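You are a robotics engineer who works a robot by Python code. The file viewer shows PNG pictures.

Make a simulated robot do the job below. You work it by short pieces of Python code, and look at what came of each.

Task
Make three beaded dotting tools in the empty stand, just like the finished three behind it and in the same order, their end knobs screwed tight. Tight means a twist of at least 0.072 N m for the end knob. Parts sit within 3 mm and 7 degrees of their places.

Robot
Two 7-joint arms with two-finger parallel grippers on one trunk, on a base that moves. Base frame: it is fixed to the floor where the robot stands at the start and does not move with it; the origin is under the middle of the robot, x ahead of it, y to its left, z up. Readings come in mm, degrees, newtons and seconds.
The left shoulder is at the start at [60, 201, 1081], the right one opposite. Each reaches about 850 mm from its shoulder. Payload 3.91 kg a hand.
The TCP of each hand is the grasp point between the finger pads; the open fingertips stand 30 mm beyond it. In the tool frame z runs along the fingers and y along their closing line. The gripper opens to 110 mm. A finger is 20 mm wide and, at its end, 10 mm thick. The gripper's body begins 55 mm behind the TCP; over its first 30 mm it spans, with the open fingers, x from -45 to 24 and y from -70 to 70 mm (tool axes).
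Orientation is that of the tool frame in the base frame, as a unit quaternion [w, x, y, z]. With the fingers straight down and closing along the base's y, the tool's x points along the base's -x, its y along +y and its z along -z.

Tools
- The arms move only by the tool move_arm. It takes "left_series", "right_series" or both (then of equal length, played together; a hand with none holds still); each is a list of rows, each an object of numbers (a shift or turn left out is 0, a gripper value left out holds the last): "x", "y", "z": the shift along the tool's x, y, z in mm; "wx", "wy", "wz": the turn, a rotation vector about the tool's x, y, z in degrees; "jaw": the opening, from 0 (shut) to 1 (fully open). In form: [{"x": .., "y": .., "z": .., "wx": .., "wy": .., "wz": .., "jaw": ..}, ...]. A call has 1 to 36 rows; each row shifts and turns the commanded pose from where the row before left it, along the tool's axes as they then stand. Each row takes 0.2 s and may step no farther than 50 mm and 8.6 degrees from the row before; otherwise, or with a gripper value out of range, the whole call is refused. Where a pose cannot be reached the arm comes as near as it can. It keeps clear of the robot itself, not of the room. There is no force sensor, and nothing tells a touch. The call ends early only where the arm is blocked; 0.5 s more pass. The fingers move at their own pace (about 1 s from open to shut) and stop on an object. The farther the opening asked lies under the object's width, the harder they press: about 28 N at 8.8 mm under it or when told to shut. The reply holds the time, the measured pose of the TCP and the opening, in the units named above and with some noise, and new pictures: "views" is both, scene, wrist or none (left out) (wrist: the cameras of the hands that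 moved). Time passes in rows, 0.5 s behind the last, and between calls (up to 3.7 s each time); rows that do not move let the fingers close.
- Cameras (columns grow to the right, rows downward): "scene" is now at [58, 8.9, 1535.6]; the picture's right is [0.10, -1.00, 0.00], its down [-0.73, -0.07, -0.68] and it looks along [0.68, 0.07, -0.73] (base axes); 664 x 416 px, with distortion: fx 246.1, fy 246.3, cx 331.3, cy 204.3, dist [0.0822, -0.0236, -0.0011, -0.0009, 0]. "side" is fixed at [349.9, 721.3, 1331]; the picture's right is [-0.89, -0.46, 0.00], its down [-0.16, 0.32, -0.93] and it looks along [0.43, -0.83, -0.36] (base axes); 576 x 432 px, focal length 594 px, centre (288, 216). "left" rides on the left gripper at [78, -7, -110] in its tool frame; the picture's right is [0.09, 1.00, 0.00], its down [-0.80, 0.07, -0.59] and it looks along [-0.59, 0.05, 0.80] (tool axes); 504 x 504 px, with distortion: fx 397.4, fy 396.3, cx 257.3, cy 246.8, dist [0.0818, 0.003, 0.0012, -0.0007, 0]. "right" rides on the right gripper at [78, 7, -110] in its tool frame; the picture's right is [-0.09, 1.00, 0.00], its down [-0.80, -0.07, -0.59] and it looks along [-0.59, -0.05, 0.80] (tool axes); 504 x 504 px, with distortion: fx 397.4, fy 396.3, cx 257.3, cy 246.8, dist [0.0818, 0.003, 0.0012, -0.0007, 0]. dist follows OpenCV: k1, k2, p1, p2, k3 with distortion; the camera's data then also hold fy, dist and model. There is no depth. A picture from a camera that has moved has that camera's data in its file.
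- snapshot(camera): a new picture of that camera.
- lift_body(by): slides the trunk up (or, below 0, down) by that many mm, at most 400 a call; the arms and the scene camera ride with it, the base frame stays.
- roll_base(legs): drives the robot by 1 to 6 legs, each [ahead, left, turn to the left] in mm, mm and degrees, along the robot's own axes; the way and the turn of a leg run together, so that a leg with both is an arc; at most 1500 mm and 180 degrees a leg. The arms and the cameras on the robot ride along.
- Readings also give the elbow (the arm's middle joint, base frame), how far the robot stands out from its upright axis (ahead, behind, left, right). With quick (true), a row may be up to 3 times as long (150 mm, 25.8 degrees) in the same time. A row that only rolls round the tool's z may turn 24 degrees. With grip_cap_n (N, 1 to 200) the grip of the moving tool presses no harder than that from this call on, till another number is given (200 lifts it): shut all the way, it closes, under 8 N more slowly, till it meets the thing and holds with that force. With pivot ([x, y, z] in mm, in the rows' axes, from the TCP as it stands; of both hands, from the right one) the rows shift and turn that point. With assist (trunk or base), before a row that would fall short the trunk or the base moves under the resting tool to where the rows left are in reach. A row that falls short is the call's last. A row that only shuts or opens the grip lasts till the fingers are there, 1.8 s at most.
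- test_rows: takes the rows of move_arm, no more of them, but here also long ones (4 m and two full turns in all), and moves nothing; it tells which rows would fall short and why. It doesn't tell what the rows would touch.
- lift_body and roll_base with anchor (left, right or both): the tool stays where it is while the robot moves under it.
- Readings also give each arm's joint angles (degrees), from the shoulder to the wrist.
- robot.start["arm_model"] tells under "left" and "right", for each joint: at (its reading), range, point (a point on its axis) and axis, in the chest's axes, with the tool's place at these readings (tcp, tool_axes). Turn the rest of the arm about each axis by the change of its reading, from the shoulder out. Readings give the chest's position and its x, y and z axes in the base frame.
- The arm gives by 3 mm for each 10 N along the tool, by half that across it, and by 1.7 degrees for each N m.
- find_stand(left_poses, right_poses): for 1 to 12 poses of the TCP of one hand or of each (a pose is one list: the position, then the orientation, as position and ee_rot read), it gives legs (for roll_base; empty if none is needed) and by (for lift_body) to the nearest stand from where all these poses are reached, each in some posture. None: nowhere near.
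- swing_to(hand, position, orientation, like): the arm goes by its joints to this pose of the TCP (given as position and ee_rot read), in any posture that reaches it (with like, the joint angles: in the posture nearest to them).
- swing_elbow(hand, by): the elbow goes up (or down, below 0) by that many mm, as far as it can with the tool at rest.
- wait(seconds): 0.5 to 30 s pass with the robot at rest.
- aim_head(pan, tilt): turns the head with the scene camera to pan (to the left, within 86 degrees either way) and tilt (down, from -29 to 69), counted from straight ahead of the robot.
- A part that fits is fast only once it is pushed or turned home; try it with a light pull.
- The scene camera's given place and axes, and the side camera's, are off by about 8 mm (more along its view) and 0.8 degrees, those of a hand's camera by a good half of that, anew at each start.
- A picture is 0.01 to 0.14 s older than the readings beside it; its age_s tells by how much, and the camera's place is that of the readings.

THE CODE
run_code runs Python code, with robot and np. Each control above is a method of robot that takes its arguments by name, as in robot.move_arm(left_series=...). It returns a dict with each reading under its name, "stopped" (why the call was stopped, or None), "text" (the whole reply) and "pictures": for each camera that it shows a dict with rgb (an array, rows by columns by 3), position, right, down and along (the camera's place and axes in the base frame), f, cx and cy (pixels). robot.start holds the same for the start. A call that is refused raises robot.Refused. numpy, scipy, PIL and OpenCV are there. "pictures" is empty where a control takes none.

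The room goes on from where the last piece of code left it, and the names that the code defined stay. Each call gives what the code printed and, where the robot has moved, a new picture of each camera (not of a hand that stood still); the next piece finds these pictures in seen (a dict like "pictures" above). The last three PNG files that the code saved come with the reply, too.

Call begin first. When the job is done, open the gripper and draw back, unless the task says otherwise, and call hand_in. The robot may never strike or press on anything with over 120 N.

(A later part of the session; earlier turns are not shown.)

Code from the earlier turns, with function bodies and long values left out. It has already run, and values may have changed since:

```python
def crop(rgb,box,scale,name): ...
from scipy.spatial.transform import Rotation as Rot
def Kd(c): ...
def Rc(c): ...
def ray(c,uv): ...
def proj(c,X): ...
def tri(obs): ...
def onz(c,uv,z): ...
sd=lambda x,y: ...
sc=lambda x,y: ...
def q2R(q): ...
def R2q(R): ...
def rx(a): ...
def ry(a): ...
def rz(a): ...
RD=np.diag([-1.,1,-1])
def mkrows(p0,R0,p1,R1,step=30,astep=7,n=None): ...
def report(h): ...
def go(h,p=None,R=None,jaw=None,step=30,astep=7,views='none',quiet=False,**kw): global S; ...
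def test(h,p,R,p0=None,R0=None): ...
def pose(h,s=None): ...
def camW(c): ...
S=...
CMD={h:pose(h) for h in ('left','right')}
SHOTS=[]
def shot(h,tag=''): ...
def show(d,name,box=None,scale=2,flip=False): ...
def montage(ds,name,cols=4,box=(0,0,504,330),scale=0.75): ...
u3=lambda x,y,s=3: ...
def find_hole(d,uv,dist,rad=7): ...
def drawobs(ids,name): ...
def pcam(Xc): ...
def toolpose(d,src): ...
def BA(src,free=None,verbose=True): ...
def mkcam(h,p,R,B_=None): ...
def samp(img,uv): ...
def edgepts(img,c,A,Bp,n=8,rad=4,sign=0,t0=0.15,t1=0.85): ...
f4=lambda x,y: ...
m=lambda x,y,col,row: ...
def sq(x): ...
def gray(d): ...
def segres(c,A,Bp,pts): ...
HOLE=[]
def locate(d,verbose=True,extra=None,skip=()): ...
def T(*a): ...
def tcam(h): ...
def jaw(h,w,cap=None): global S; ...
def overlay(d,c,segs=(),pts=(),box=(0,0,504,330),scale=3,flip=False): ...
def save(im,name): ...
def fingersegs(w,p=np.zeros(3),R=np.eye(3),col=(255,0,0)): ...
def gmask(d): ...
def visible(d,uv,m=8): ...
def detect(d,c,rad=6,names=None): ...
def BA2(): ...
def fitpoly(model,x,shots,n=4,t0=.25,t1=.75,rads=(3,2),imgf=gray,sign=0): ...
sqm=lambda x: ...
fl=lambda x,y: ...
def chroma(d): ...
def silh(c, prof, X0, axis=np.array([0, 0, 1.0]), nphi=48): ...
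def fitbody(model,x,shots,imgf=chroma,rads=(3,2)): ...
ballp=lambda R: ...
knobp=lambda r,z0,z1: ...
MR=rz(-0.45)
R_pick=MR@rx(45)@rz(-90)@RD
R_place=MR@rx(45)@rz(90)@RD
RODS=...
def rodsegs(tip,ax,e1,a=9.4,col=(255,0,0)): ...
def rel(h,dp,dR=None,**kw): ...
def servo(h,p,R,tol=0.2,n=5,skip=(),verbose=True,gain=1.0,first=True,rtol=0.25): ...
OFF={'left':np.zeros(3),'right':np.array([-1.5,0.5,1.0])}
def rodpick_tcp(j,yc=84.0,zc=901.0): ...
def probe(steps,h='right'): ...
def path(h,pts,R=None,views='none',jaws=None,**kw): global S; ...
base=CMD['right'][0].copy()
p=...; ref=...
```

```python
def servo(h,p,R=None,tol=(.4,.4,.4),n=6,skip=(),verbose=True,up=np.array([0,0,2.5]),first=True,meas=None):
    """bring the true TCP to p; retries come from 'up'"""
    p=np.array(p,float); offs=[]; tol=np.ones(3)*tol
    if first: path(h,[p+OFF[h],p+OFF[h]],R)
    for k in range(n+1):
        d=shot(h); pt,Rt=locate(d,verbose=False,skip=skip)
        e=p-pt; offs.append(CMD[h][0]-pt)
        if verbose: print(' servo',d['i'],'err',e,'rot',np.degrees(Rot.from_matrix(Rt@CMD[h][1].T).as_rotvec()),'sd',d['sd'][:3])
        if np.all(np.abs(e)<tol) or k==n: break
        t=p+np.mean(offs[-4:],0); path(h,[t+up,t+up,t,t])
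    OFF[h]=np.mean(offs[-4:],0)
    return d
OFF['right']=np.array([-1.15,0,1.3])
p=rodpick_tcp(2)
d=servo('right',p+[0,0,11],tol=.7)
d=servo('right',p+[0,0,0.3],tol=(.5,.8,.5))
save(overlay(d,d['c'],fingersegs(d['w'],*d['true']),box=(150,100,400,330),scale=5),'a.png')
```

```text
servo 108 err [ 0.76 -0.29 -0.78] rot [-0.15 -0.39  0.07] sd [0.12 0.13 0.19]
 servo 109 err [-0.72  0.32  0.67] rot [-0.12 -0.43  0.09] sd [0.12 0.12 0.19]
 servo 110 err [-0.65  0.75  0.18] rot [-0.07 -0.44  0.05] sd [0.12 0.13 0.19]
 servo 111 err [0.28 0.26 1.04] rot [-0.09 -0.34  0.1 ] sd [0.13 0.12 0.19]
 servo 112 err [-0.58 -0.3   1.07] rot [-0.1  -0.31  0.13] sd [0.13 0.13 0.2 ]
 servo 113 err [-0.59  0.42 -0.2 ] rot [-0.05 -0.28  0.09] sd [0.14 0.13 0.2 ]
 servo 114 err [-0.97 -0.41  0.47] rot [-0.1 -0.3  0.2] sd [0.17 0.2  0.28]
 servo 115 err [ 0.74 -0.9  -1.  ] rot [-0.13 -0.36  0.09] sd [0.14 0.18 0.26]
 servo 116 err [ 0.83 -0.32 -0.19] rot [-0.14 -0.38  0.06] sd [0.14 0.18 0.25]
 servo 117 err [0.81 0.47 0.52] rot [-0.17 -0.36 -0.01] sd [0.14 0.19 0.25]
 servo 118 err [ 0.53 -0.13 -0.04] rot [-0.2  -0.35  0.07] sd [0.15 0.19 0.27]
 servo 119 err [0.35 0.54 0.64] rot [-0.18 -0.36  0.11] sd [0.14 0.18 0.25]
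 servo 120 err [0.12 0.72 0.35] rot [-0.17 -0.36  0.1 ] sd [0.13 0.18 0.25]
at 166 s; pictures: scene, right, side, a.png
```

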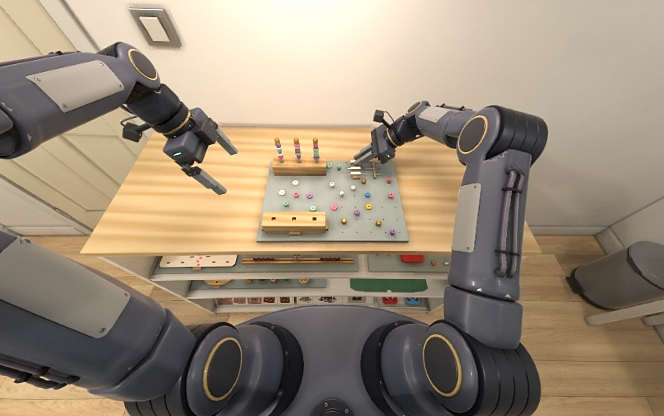

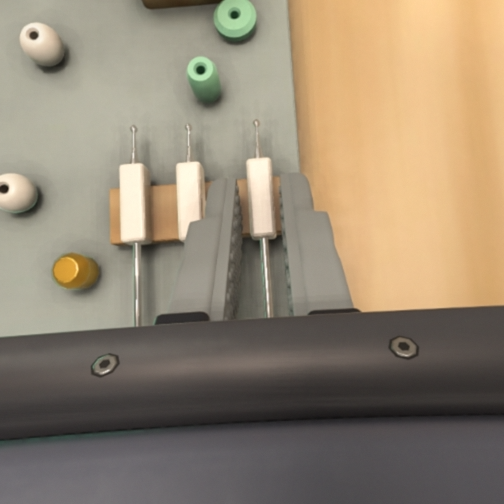

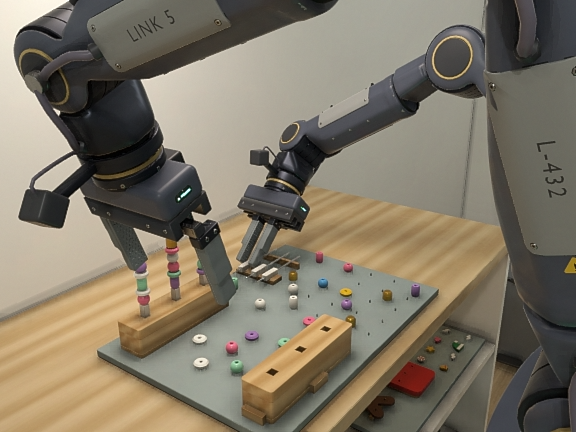

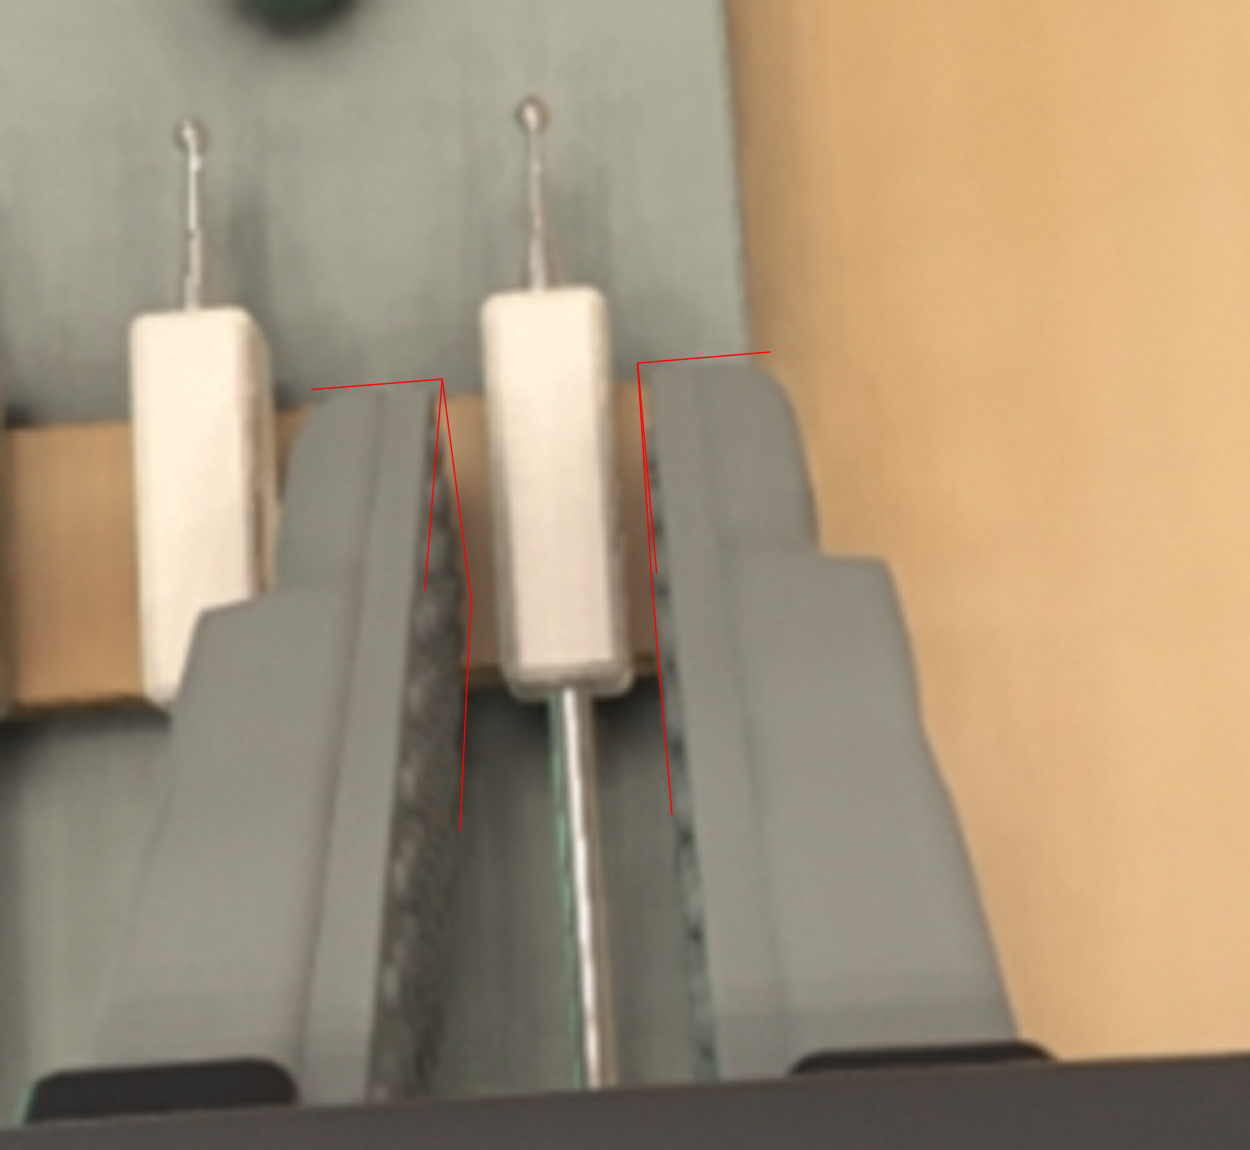

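```python
dpre=d
print(jaw('right',0,cap=15))
S=robot.wait(seconds=0.5); d0=shot('right'); locate(d0); print(S['right_width'])
p=CMD['right'][0]
path('right',[p+[0,0,3],p+[0,0,8],p+[0,0,20],p+[0,0,45]]); d1=shot('right'); locate(d1); print(S['right_width'])
def rod_in_tool(j,d):
    p,R=d['true']; a,b=RODS[j]; ax=(b-a)/np.linalg.norm(b-a)
    t=R.T@(a-p); u=R.T@ax
    u[1]=0; u/=np.linalg.norm(u); t[1]=0
    return t,u
RT=rod_in_tool(2,dpre); print(RT)
save(np.hstack([overlay(x,tcam('right'),rodsegs(*RT,np.array([0,1.,0]),a=9.8),box=(190,100,340,330),scale=5) for x in (d0,d1)]),'a.png')
```

```text
9.2
loc 121 right n 3 0 x [-0.18 -0.09 -0.27 -0.03 -0.04  0.02] sd [0.13 0.18 0.24] rms 0.9768128261762392 true-cmd [ 0.9   0.03 -2.29]
9.2
loc 122 right n 5 0 x [ 0.55  0.24  0.82 -0.03 -0.01 -0.04] sd [0.13 0.14 0.19] rms 0.870981619997154 true-cmd [1.24 0.32 0.06]
9.2
(array([-61.67,   0.  , -26.63]), array([0.71, 0.  , 0.7 ]))
at 169 s; pictures: scene, right, side, a.png
```

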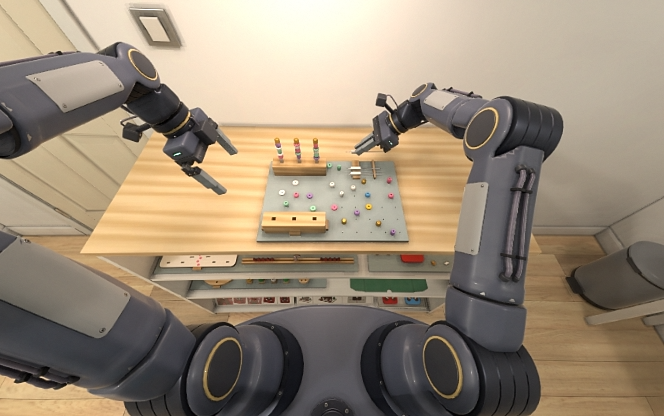

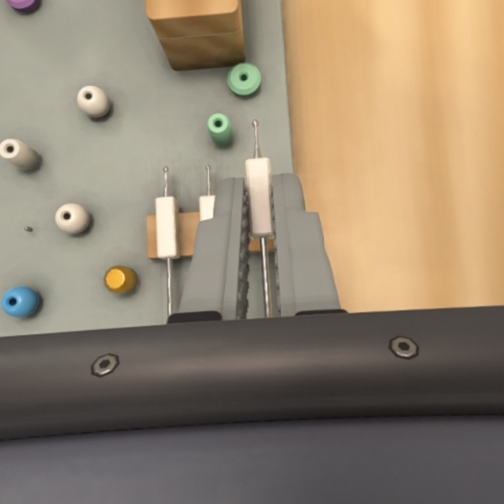

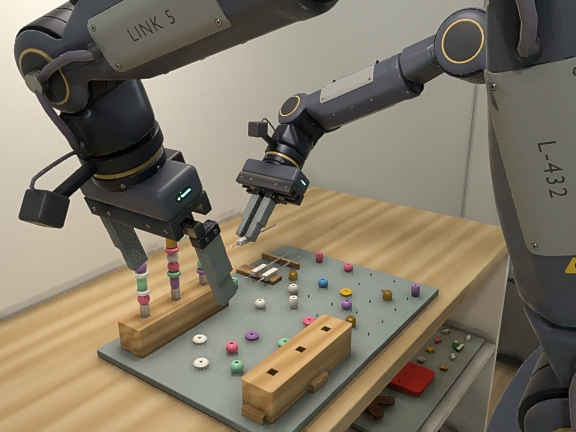

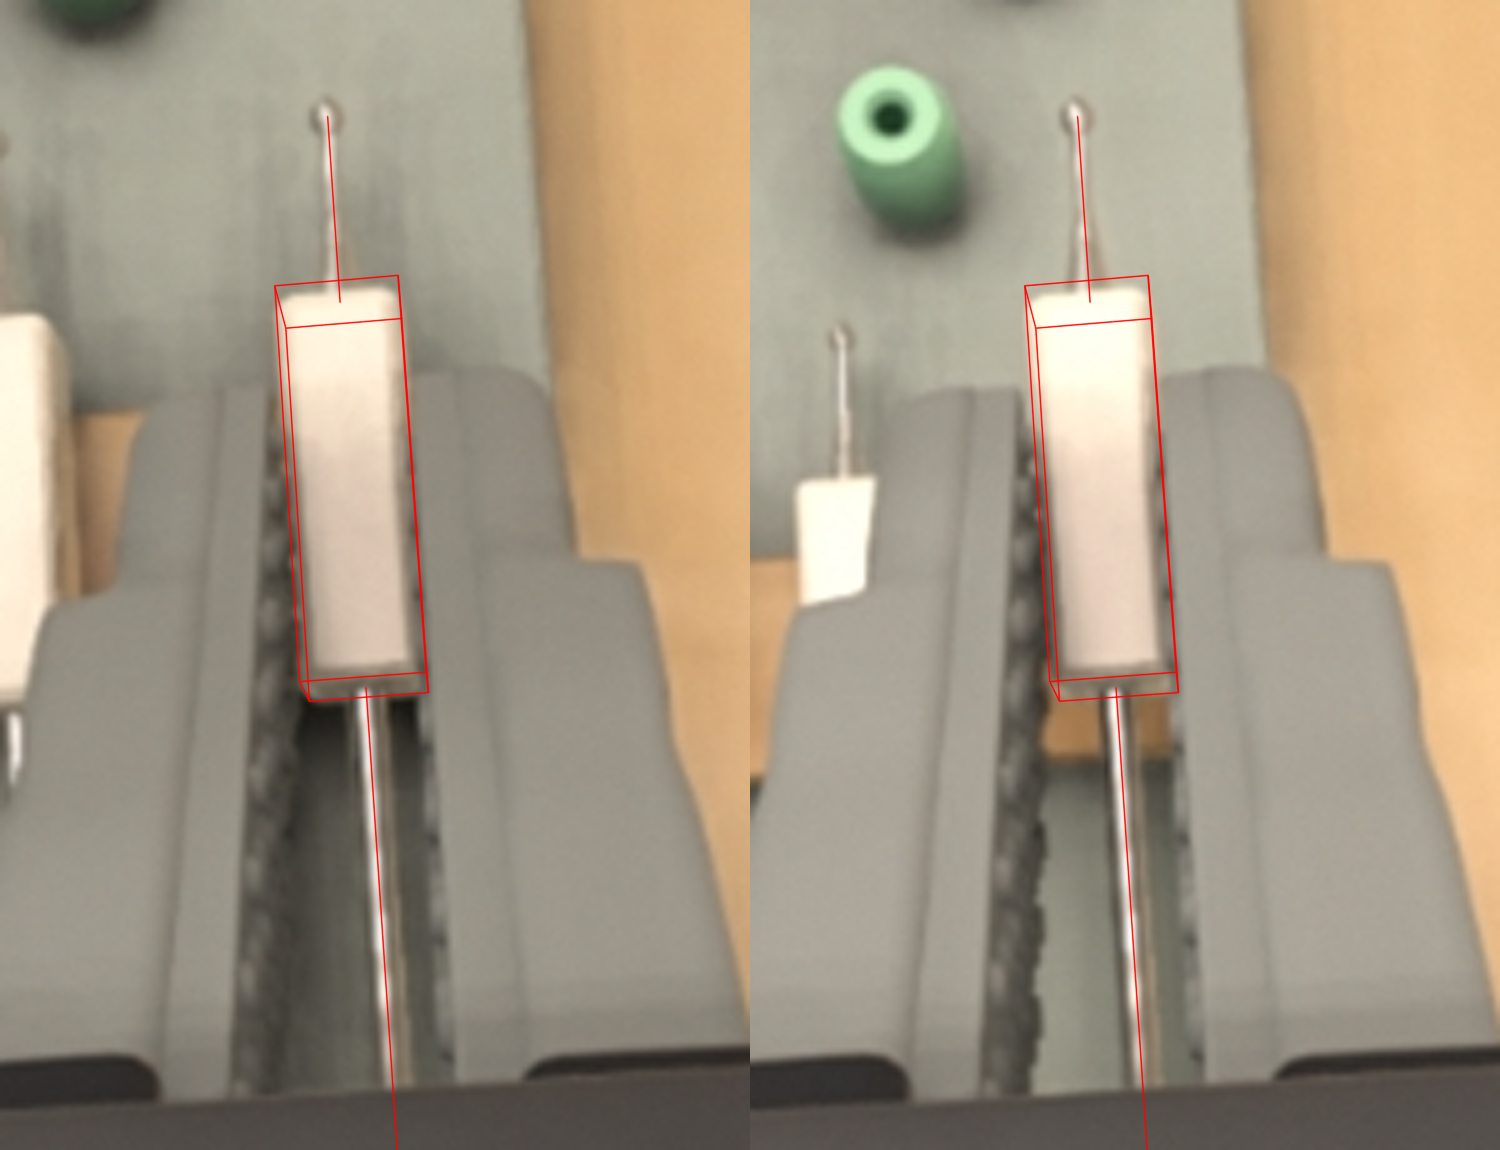

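```python
R_obs=rz(-90)@ry(-25)@RD
go('left',[590,470,1080],R_obs)
go('right',[680,60,1030],R_pick)
go('right',[620,100,1040],MR@rx(45)@RD)
go('right',[600,130,1040],R_place)
def place_tcp(j,RT,hb,R=None):
    """TCP so that the handle's lower end centre is hb above hole j"""
    R=R_place if R is None else R
    return HOLE[j][:3]+[0,0,hb]-R@(RT[0]+100*RT[1])
go('right',place_tcp(2,RT,40),R_place)
go('left',[585,420,985],R_obs)
dr=shot('right');dl=shot('left');locate(dr,skip=('h2',));locate(dl)
def rodW(d,RT): 
    p,R=d['true']; return p+R@RT[0],R@RT[1],R[:,1]
def holesegs(j): return [(a,b,(0,0,255)) for a,b in sqm(HOLE[j])]
save(overlay(dl,dl['c'],rodsegs(*rodW(dr,RT),a=9.8)+holesegs(2),flip=True),'a.png')
save(overlay(dr,dr['c'],rodsegs(*rodW(dr,RT),a=9.8)+holesegs(2),flip=True),'b.png')
```

```text
left p [ 590.79  470.41 1079.4 ] err [ 0.79  0.41 -0.6 ] rot [-0.15 -0.12 -0.11] w 110.0 q [8.1, 11.4, -10.9, 96.6, 7.4, 73.7, -111.1] stopped: None
right p [ 679.22   59.69 1028.9 ] err [-0.78 -0.31 -1.1 ] rot [-0.13 -0.05  0.22] w 9.2 q [-3.5, 32.5, -8.5, 92.5, 33.9, 61.4, 68.0] stopped: None
right p [ 620.68  100.74 1035.8 ] err [ 0.68  0.74 -4.2 ] rot [ 0.22 -0.19  0.05] w 9.2 q [6.3, 25.3, 11.8, 106.4, 26.7, 49.4, -13.3] stopped: None
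right p [ 602.18  128.69 1035.5 ] err [ 2.18 -1.31 -4.5 ] rot [ 0.13 -0.01 -0.04] w 9.2 q [19.0, 27.4, 33.4, 110.4, 14.7, 41.9, -89.6] stopped: None
right p [ 574.68  304.25 1010.  ] err [ 0.42 -0.11 -1.15] rot [-0.03  0.04 -0.19] w 9.2 q [-10.8, 41.8, 27.0, 107.0, 10.3, 21.6, -69.2] stopped: None
left p [588.01 419.55 985.9 ] err [ 3.01 -0.45  0.9 ] rot [-0.06 -0.19 -0.1 ] w 110.0 q [5.4, 18.9, -12.0, 108.8, 10.7, 54.4, -113.1] stopped: None
loc 123 right n 0 0 x [0. 0. 0. 0. 0. 0.] sd [0.55 0.55 0.55] rms None true-cmd [ 0.14 -1.5  -1.22]
loc 124 left n 4 12 x [-0.16  0.86 -0.03 -0.02  0.17  0.04] sd [0.17 0.31 0.21] rms 1.1340065350871626 true-cmd [2.63 1.25 0.55]
at 180 s; pictures: scene, right, left, side, a.png, b.png
```

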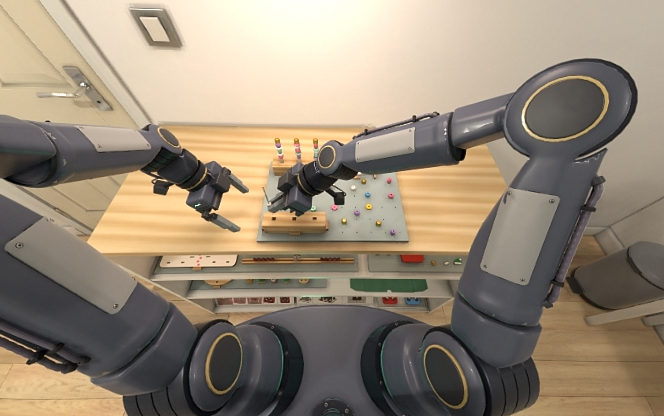

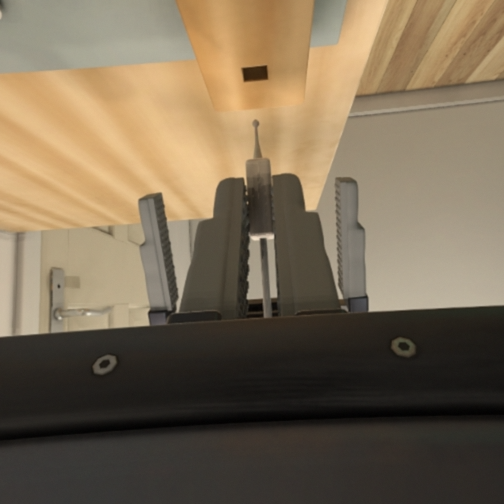

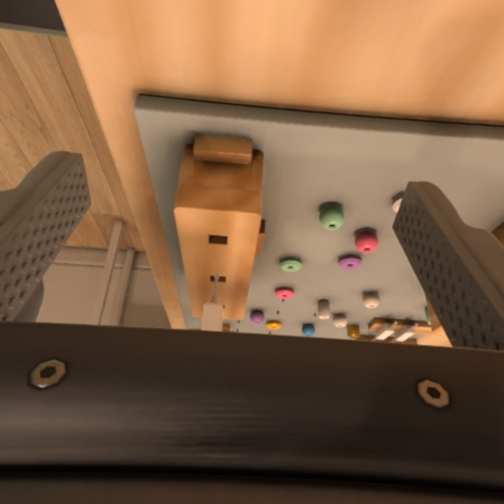

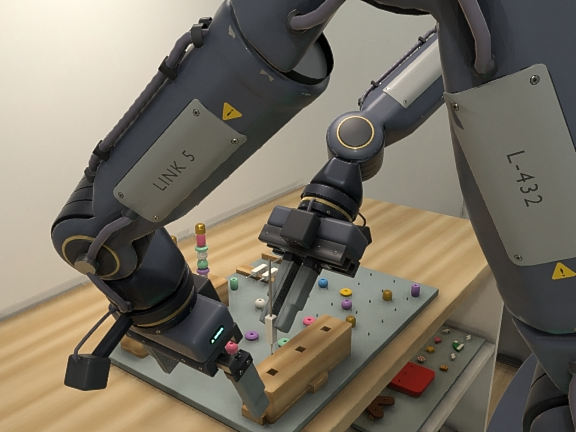

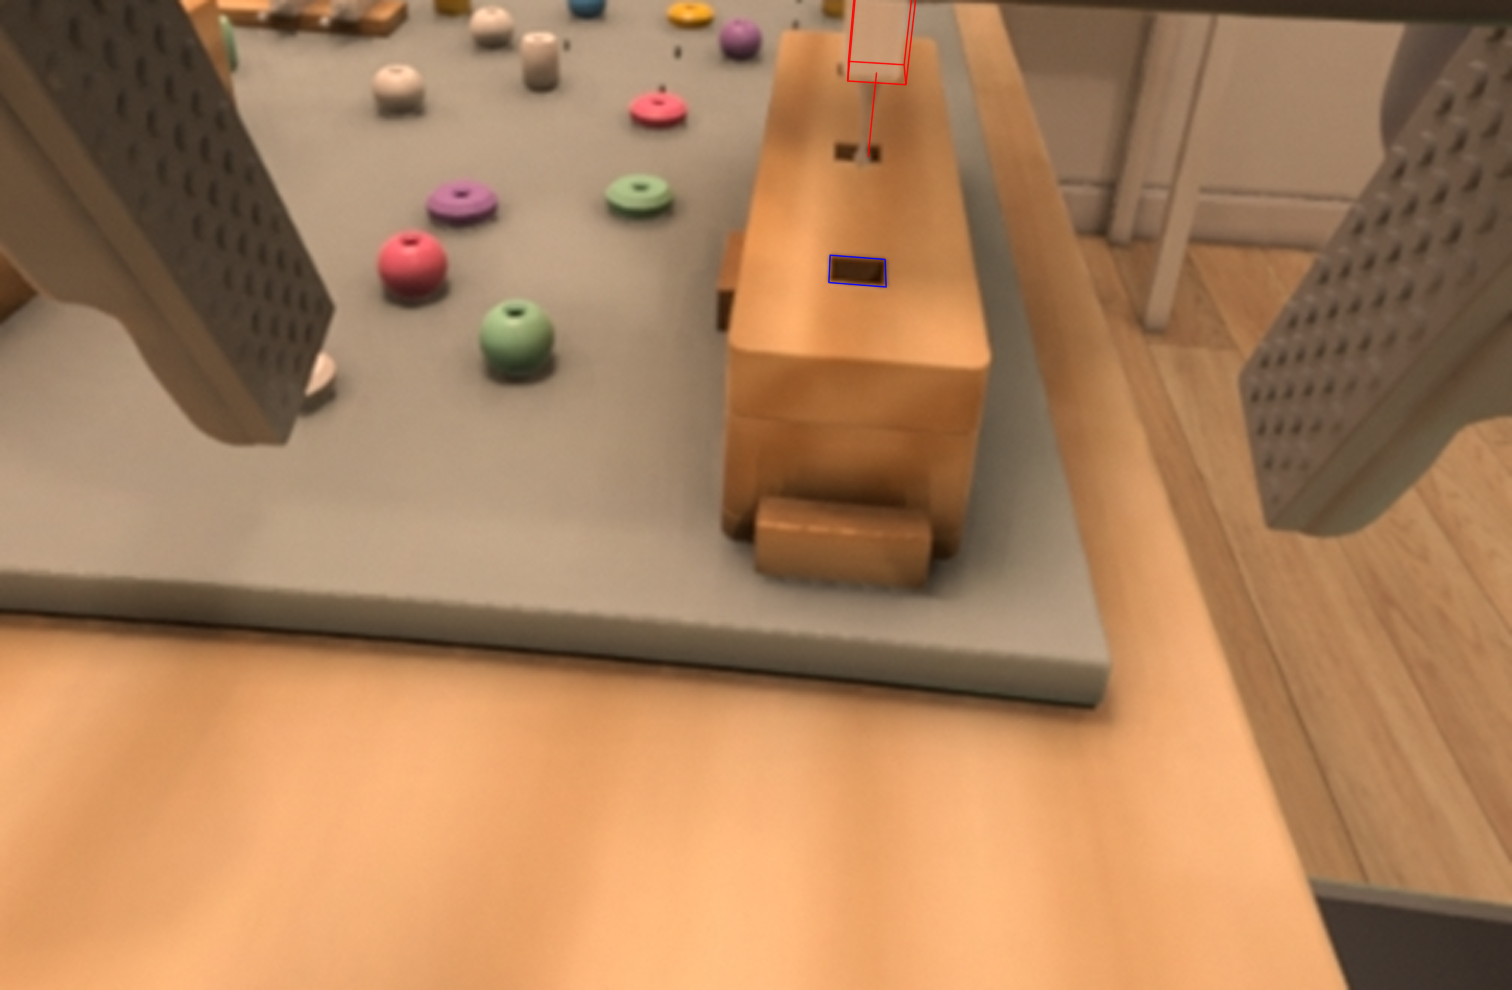

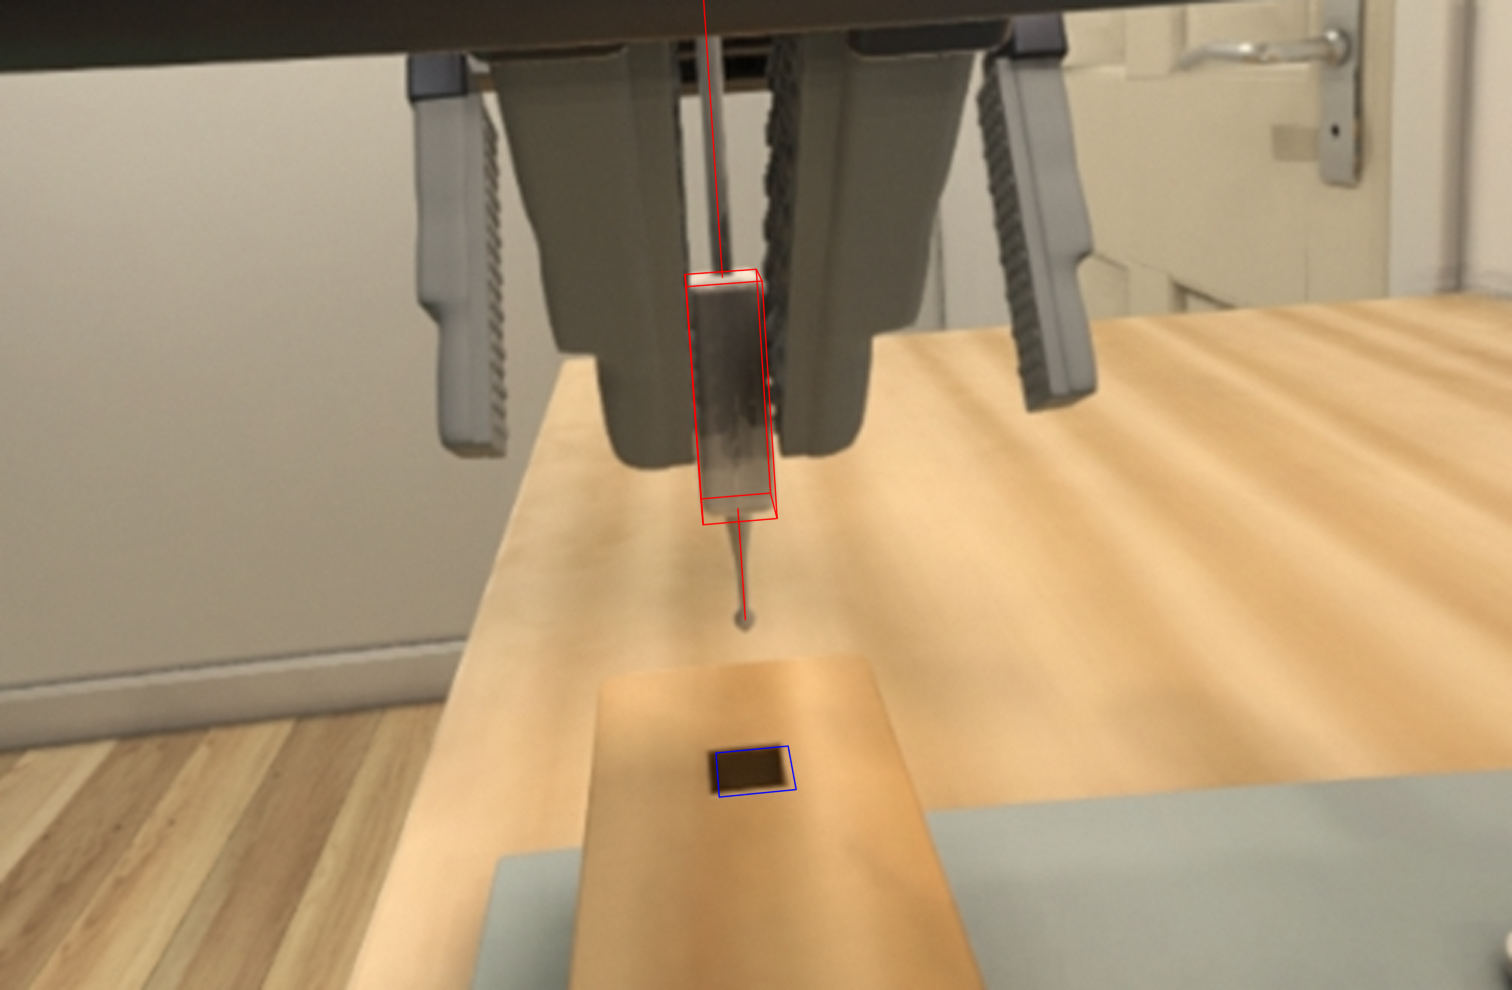

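```python
def lift(by):
    global S
    S=robot.lift_body(by=by)
    for h in CMD: CMD[h]=(CMD[h][0]+[0,0,by],CMD[h][1])
    if S['stopped']: print('STOPPED',S['text'])
go('left',[592,425,1000],R_obs,quiet=True)
HOLEFREE=[False,False,True]
def both(verbose=False):
    dr=shot('right');dl=shot('left');locate(dr,verbose=verbose);locate(dl,verbose=verbose); return dr,dl
dr,dl=both(True); pr,pl=dr['true'][0],dl['true'][0]
for by in (-2,-2,-1,-0.5,-3,3,5.5):
    lift(by); dr,dl=both()
    print(by,'right',dr['true'][0]-pr,'left',dl['true'][0]-pl,S['chest position'],S['right_joint angles']); pr,pl=dr['true'][0],dl['true'][0]
rel('right',[0,0,0]); dr,dl=both(True)
print('right',dr['true'][0]-pr,'left',dl['true'][0]-pl)
```

```text
loc 125 right n 0 4 x [ 0.98 -0.38 -0.18 -0.   -0.01 -0.  ] sd [0.12 0.5  0.32] rms 0.5397965084391968 true-cmd [ 1.14 -1.94 -1.4 ]
loc 126 left n 5 4 x [-0.38  1.05  0.63 -0.02  0.05 -0.02] sd [0.17 0.34 0.25] rms 0.8546274810339912 true-cmd [1.94 1.58 1.02]
-2 right [-0.4  -0.79 -1.38] left [-0.07  0.05 -1.54] [207.6, 142.9, 1078.2] [-11.8, 41.4, 25.5, 107.1, 12.9, 21.8, -71.5]
-2 right [ 0.51  0.45 -1.97] left [-0.45  0.01 -3.16] [207.7, 142.9, 1078.2] [-11.7, 41.8, 25.6, 107.1, 12.8, 21.5, -71.6]
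-1 right [-0.14 -0.41 -0.57] left [-0.11 -0.13 -0.41] [207.3, 142.7, 1075.1] [-11.8, 41.3, 25.6, 107.0, 12.8, 21.9, -71.4]
-0.5 right [ 0.03  0.93 -1.01] left [ 0.07  0.17 -0.32] [207.4, 142.7, 1075.2] [-11.9, 41.5, 25.6, 106.9, 12.8, 21.7, -71.4]
-3 right [ 0.1  -0.74 -2.56] left [-0.29 -0.12 -2.65] [208.6, 141.6, 1072.6] [-12.0, 41.4, 25.4, 106.9, 13.1, 21.9, -71.6]
3 right [0.38 0.53 2.43] left [0.51 0.58 1.6 ] [208.2, 142.3, 1075.4] [-12.0, 41.5, 25.4, 106.9, 13.1, 21.8, -71.6]
5.5 right [-0.43 -0.65  6.01] left [-0.22 -0.79  5.99] [208.7, 142.6, 1079.3] [-11.9, 41.2, 25.6, 106.9, 12.6, 22.1, -71.1]
loc 141 right n 0 4 x [ 0.7  -0.19 -0.06  0.   -0.01 -0.  ] sd [0.12 0.47 0.3 ] rms 0.3604251053146377 true-cmd [ 1.39 -2.62 -0.28]
loc 142 left n 5 4 x [0.14 1.64 0.28 0.02 0.03 0.03] sd [0.16 0.32 0.23] rms 0.7853619598865761 true-cmd [1.43 1.42 0.6 ]
right [0.21 0.01 0.16] left [0.06 0.07 0.07]
at 186 s; pictures: scene, left, side
```

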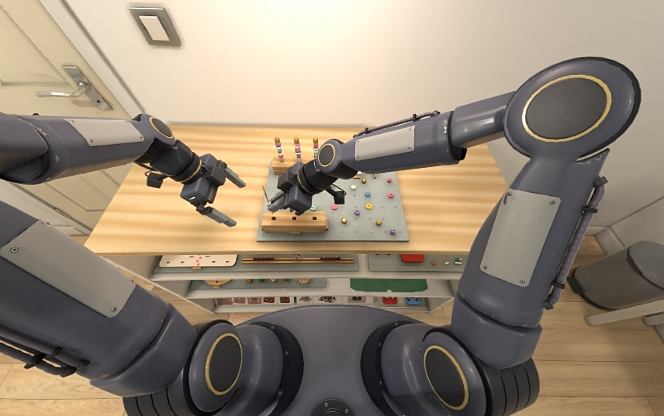

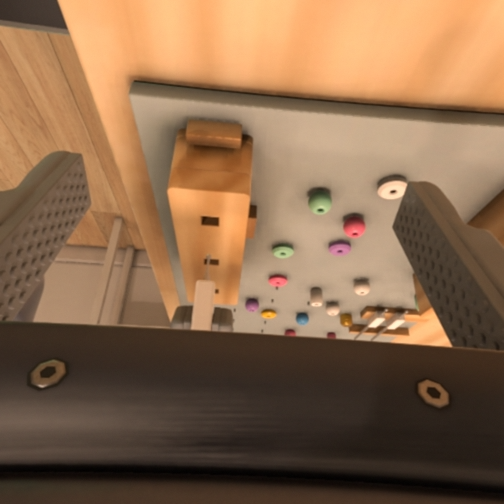

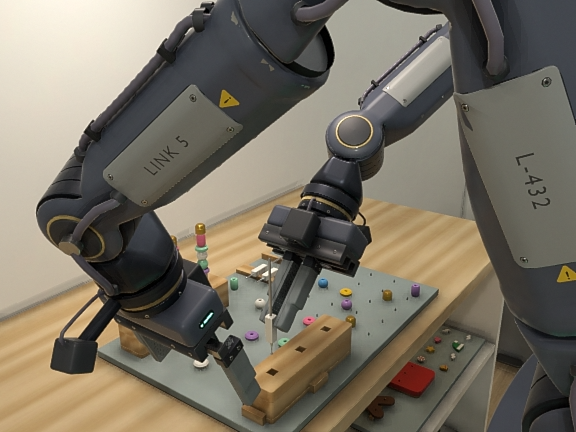

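```python
ds=[d for d in SHOTS[125:] if d['h']=='right']
OFF['right']=np.mean([d['cmd'][0]-d['true'][0] for d in ds],0); print(OFF['right'],np.std([d['cmd'][0]-d['true'][0] for d in ds],0))
# orientation that makes the rod upright
def upright(RT,R):
    u=R@RT[1]; v=np.cross(u,[0,0,-1.]); return Rot.from_rotvec(v).as_matrix()@R
Rp=upright(RT,R_place)
def zoom(d,X,segs=(),half=40,scale=8,c=None,pts=()):
    c=c or d['c']; uv=proj(c,X)[0]
    return overlay(d,c,segs,pts,box=(round(uv[0])-half,round(uv[1])-half,round(uv[0])+half,round(uv[1])+half),scale=scale,flip=True)
def rodview(j,dr,dl,name='a.png'):
    sg=rodsegs(*rodW(dr,RT),a=9.6)+holesegs(j); X=HOLE[j][:3]+[0,0,4]
    save(np.vstack([np.hstack([zoom(dr,X,s),zoom(dl,X,s)]) for s in (sg,[])]),name)
    t,u,e=rodW(dr,RT); print('handle bottom - hole',t+100*u-HOLE[j][:3],'axis',u*100)
t=place_tcp(2,RT,20,Rp)+OFF['right']
path('right',[t,t],Rp); dr,dl=both(); rodview(2,dr,dl,'a.png')
t=place_tcp(2,RT,7,Rp)+OFF['right']
path('right',[t+[0,0,6],t,t],Rp); dr,dl=both(); rodview(2,dr,dl,'b.png')
```

```text
[-1.2   2.35  0.68] [0.22 0.35 0.34]
handle bottom - hole [-0.96  0.92 19.32] axis [  -0.06   -0.16 -100.  ]
handle bottom - hole [-0.39  0.37  5.89] axis [  -0.28   -0.23 -100.  ]
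at 188 s; pictures: scene, right, side, a.png, b.png
```

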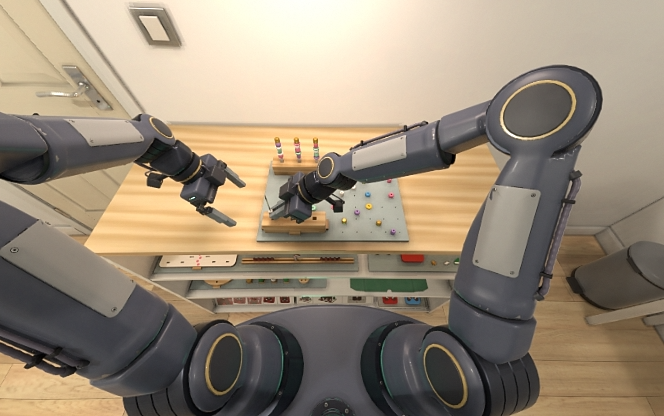

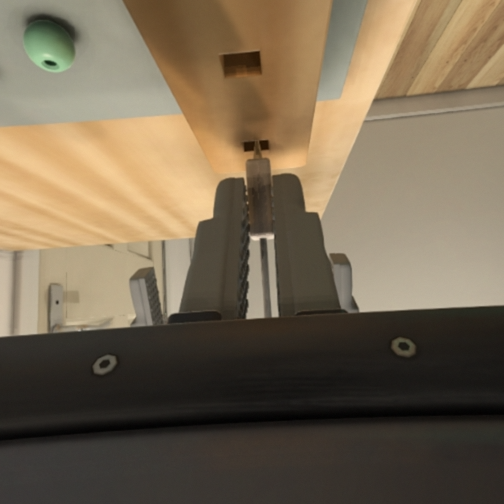

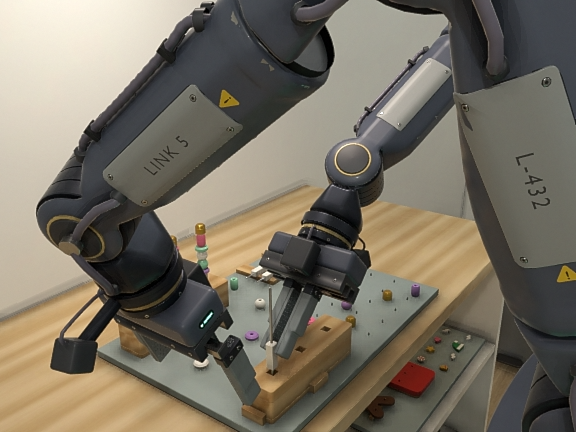

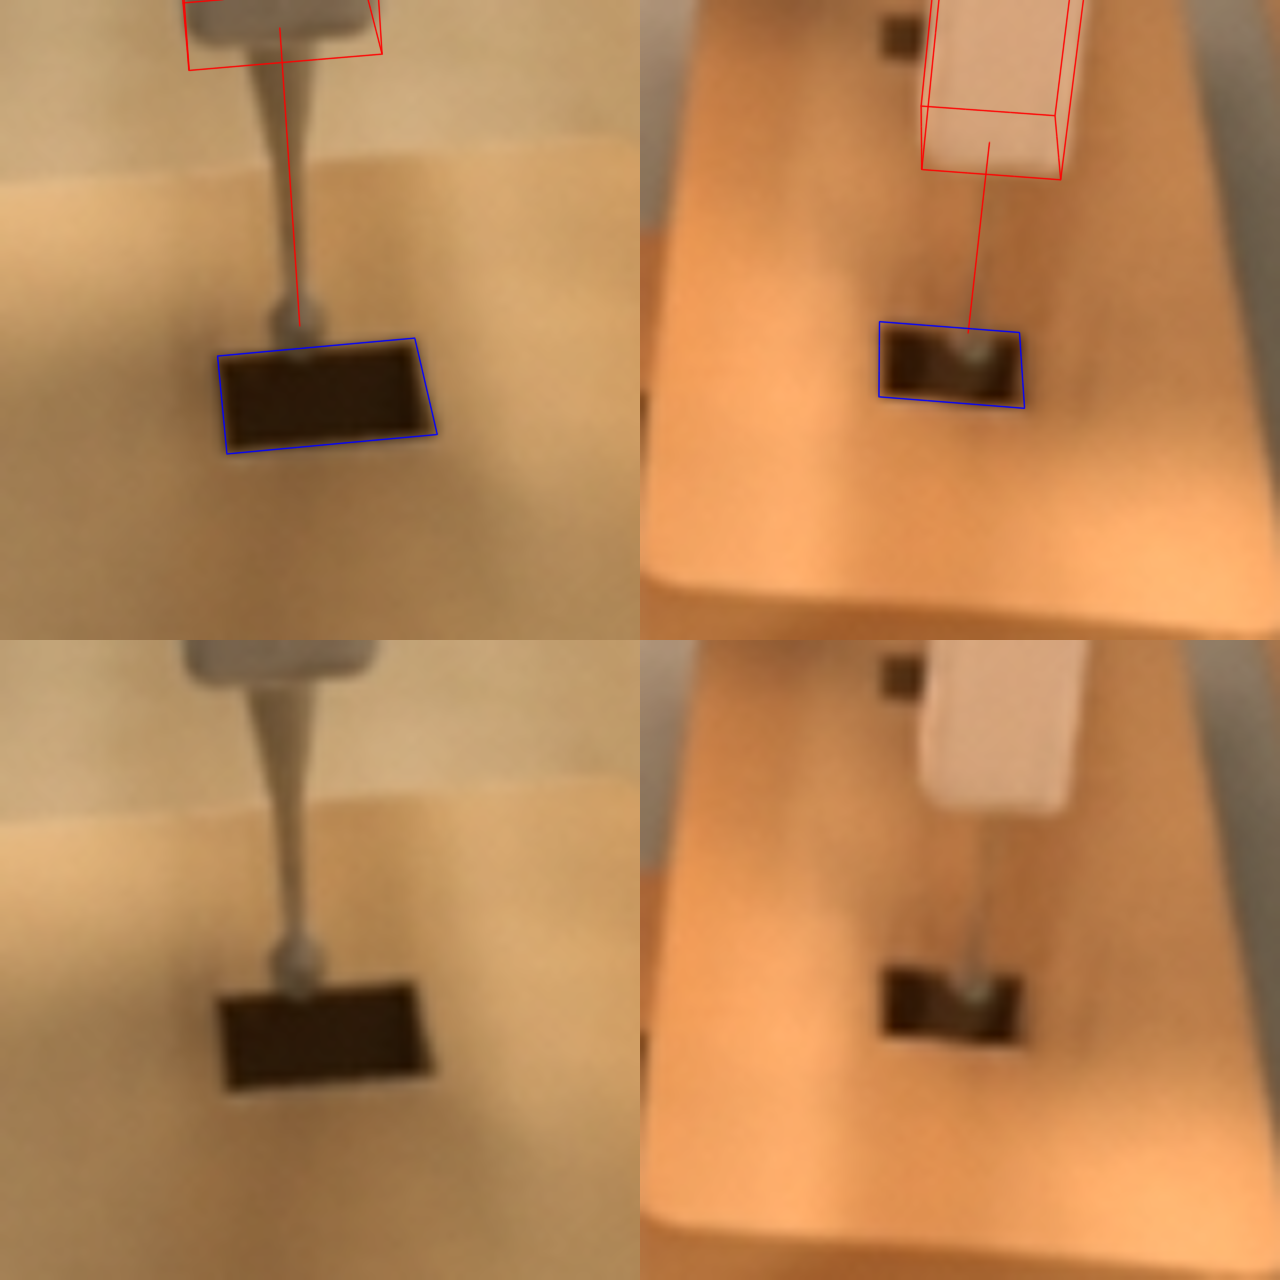

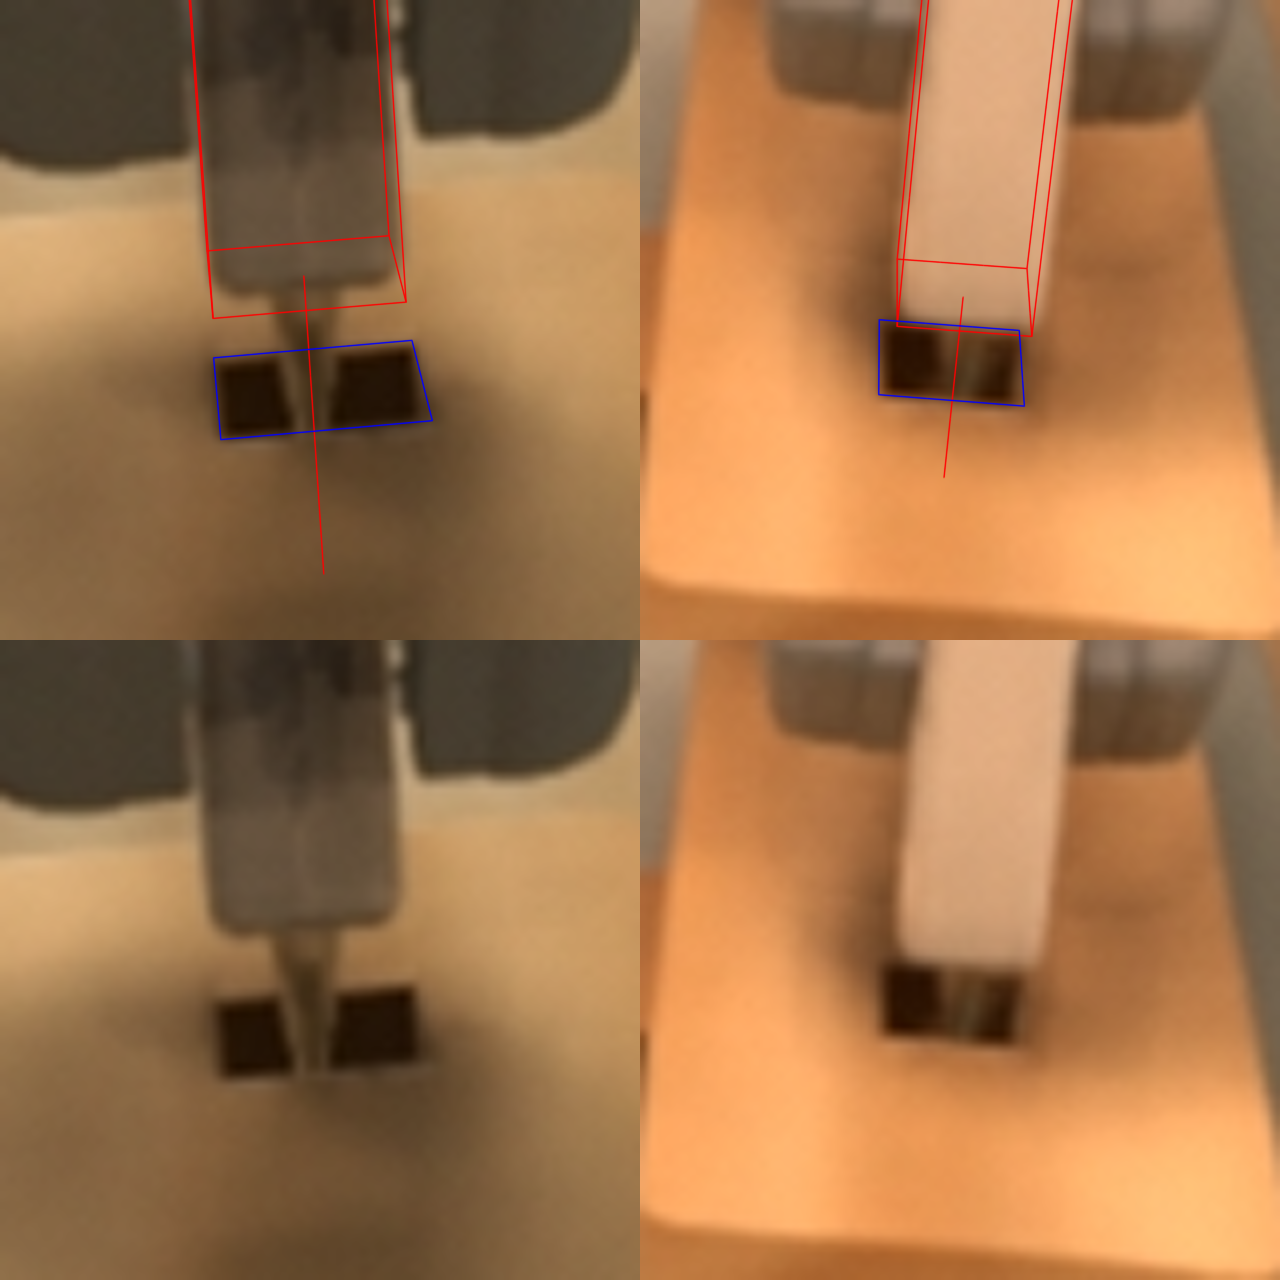

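```python
def unzoom(d,X,x,y,half=40,scale=8,c=None):
    c=c or d['c']; uv=proj(c,X)[0]; n=2*half*scale
    return np.array([round(uv[0])-half+((n-1-x)+.5)/scale-.5, round(uv[1])-half+((n-1-y)+.5)/scale-.5])
X=HOLE[2][:3]+[0,0,4]; a,b=SHOTS[-4],SHOTS[-3]
print(tri([(a['c'],unzoom(a,X,297,322)),(b['c'],unzoom(b,X,332,343))])[0]-HOLE[2][:3])
t=place_tcp(2,RT,24,Rp)+OFF['right']
path('right',[t,t],Rp)
R_obs2=rz(-40)@ry(-15)@RD
go('left',[530,430,1030],R_obs2)
go('left',[505,400,1000],R_obs2)
dr,dl=both(True); rodview(2,dr,dl,'a.png')
```

```text
[-1.15  1.87  3.08]
left p [ 531.2  430.5 1030.6] err [1.2 0.5 0.6] rot [ 0.09 -0.19 -0.12] w 110.0 q [-7.3, -2.5, -14.6, 124.5, -13.0, 45.6, -41.4] stopped: None
left p [ 505.57  400.52 1001.4 ] err [0.57 0.52 1.4 ] rot [ 0.05 -0.28  0.04] w 110.0 q [-8.7, -2.6, -12.2, 133.2, -16.4, 37.8, -33.6] stopped: None
loc 147 right n 1 4 x [ 0.6   0.12 -0.4   0.01  0.07 -0.03] sd [0.12 0.21 0.14] rms 0.732639606424835 true-cmd [ 0.84 -2.78 -1.41]
loc 148 left n 4 4 x [ 0.15  0.12  0.34 -0.01 -0.   -0.01] sd [0.32 0.29 0.32] rms 0.656567821889244 true-cmd [1.33 0.97 1.55]
handle bottom - hole [-0.4  -0.59 23.16] axis [  -0.19   -0.46 -100.  ]
at 191 s; pictures: scene, right, left, side, a.png
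```

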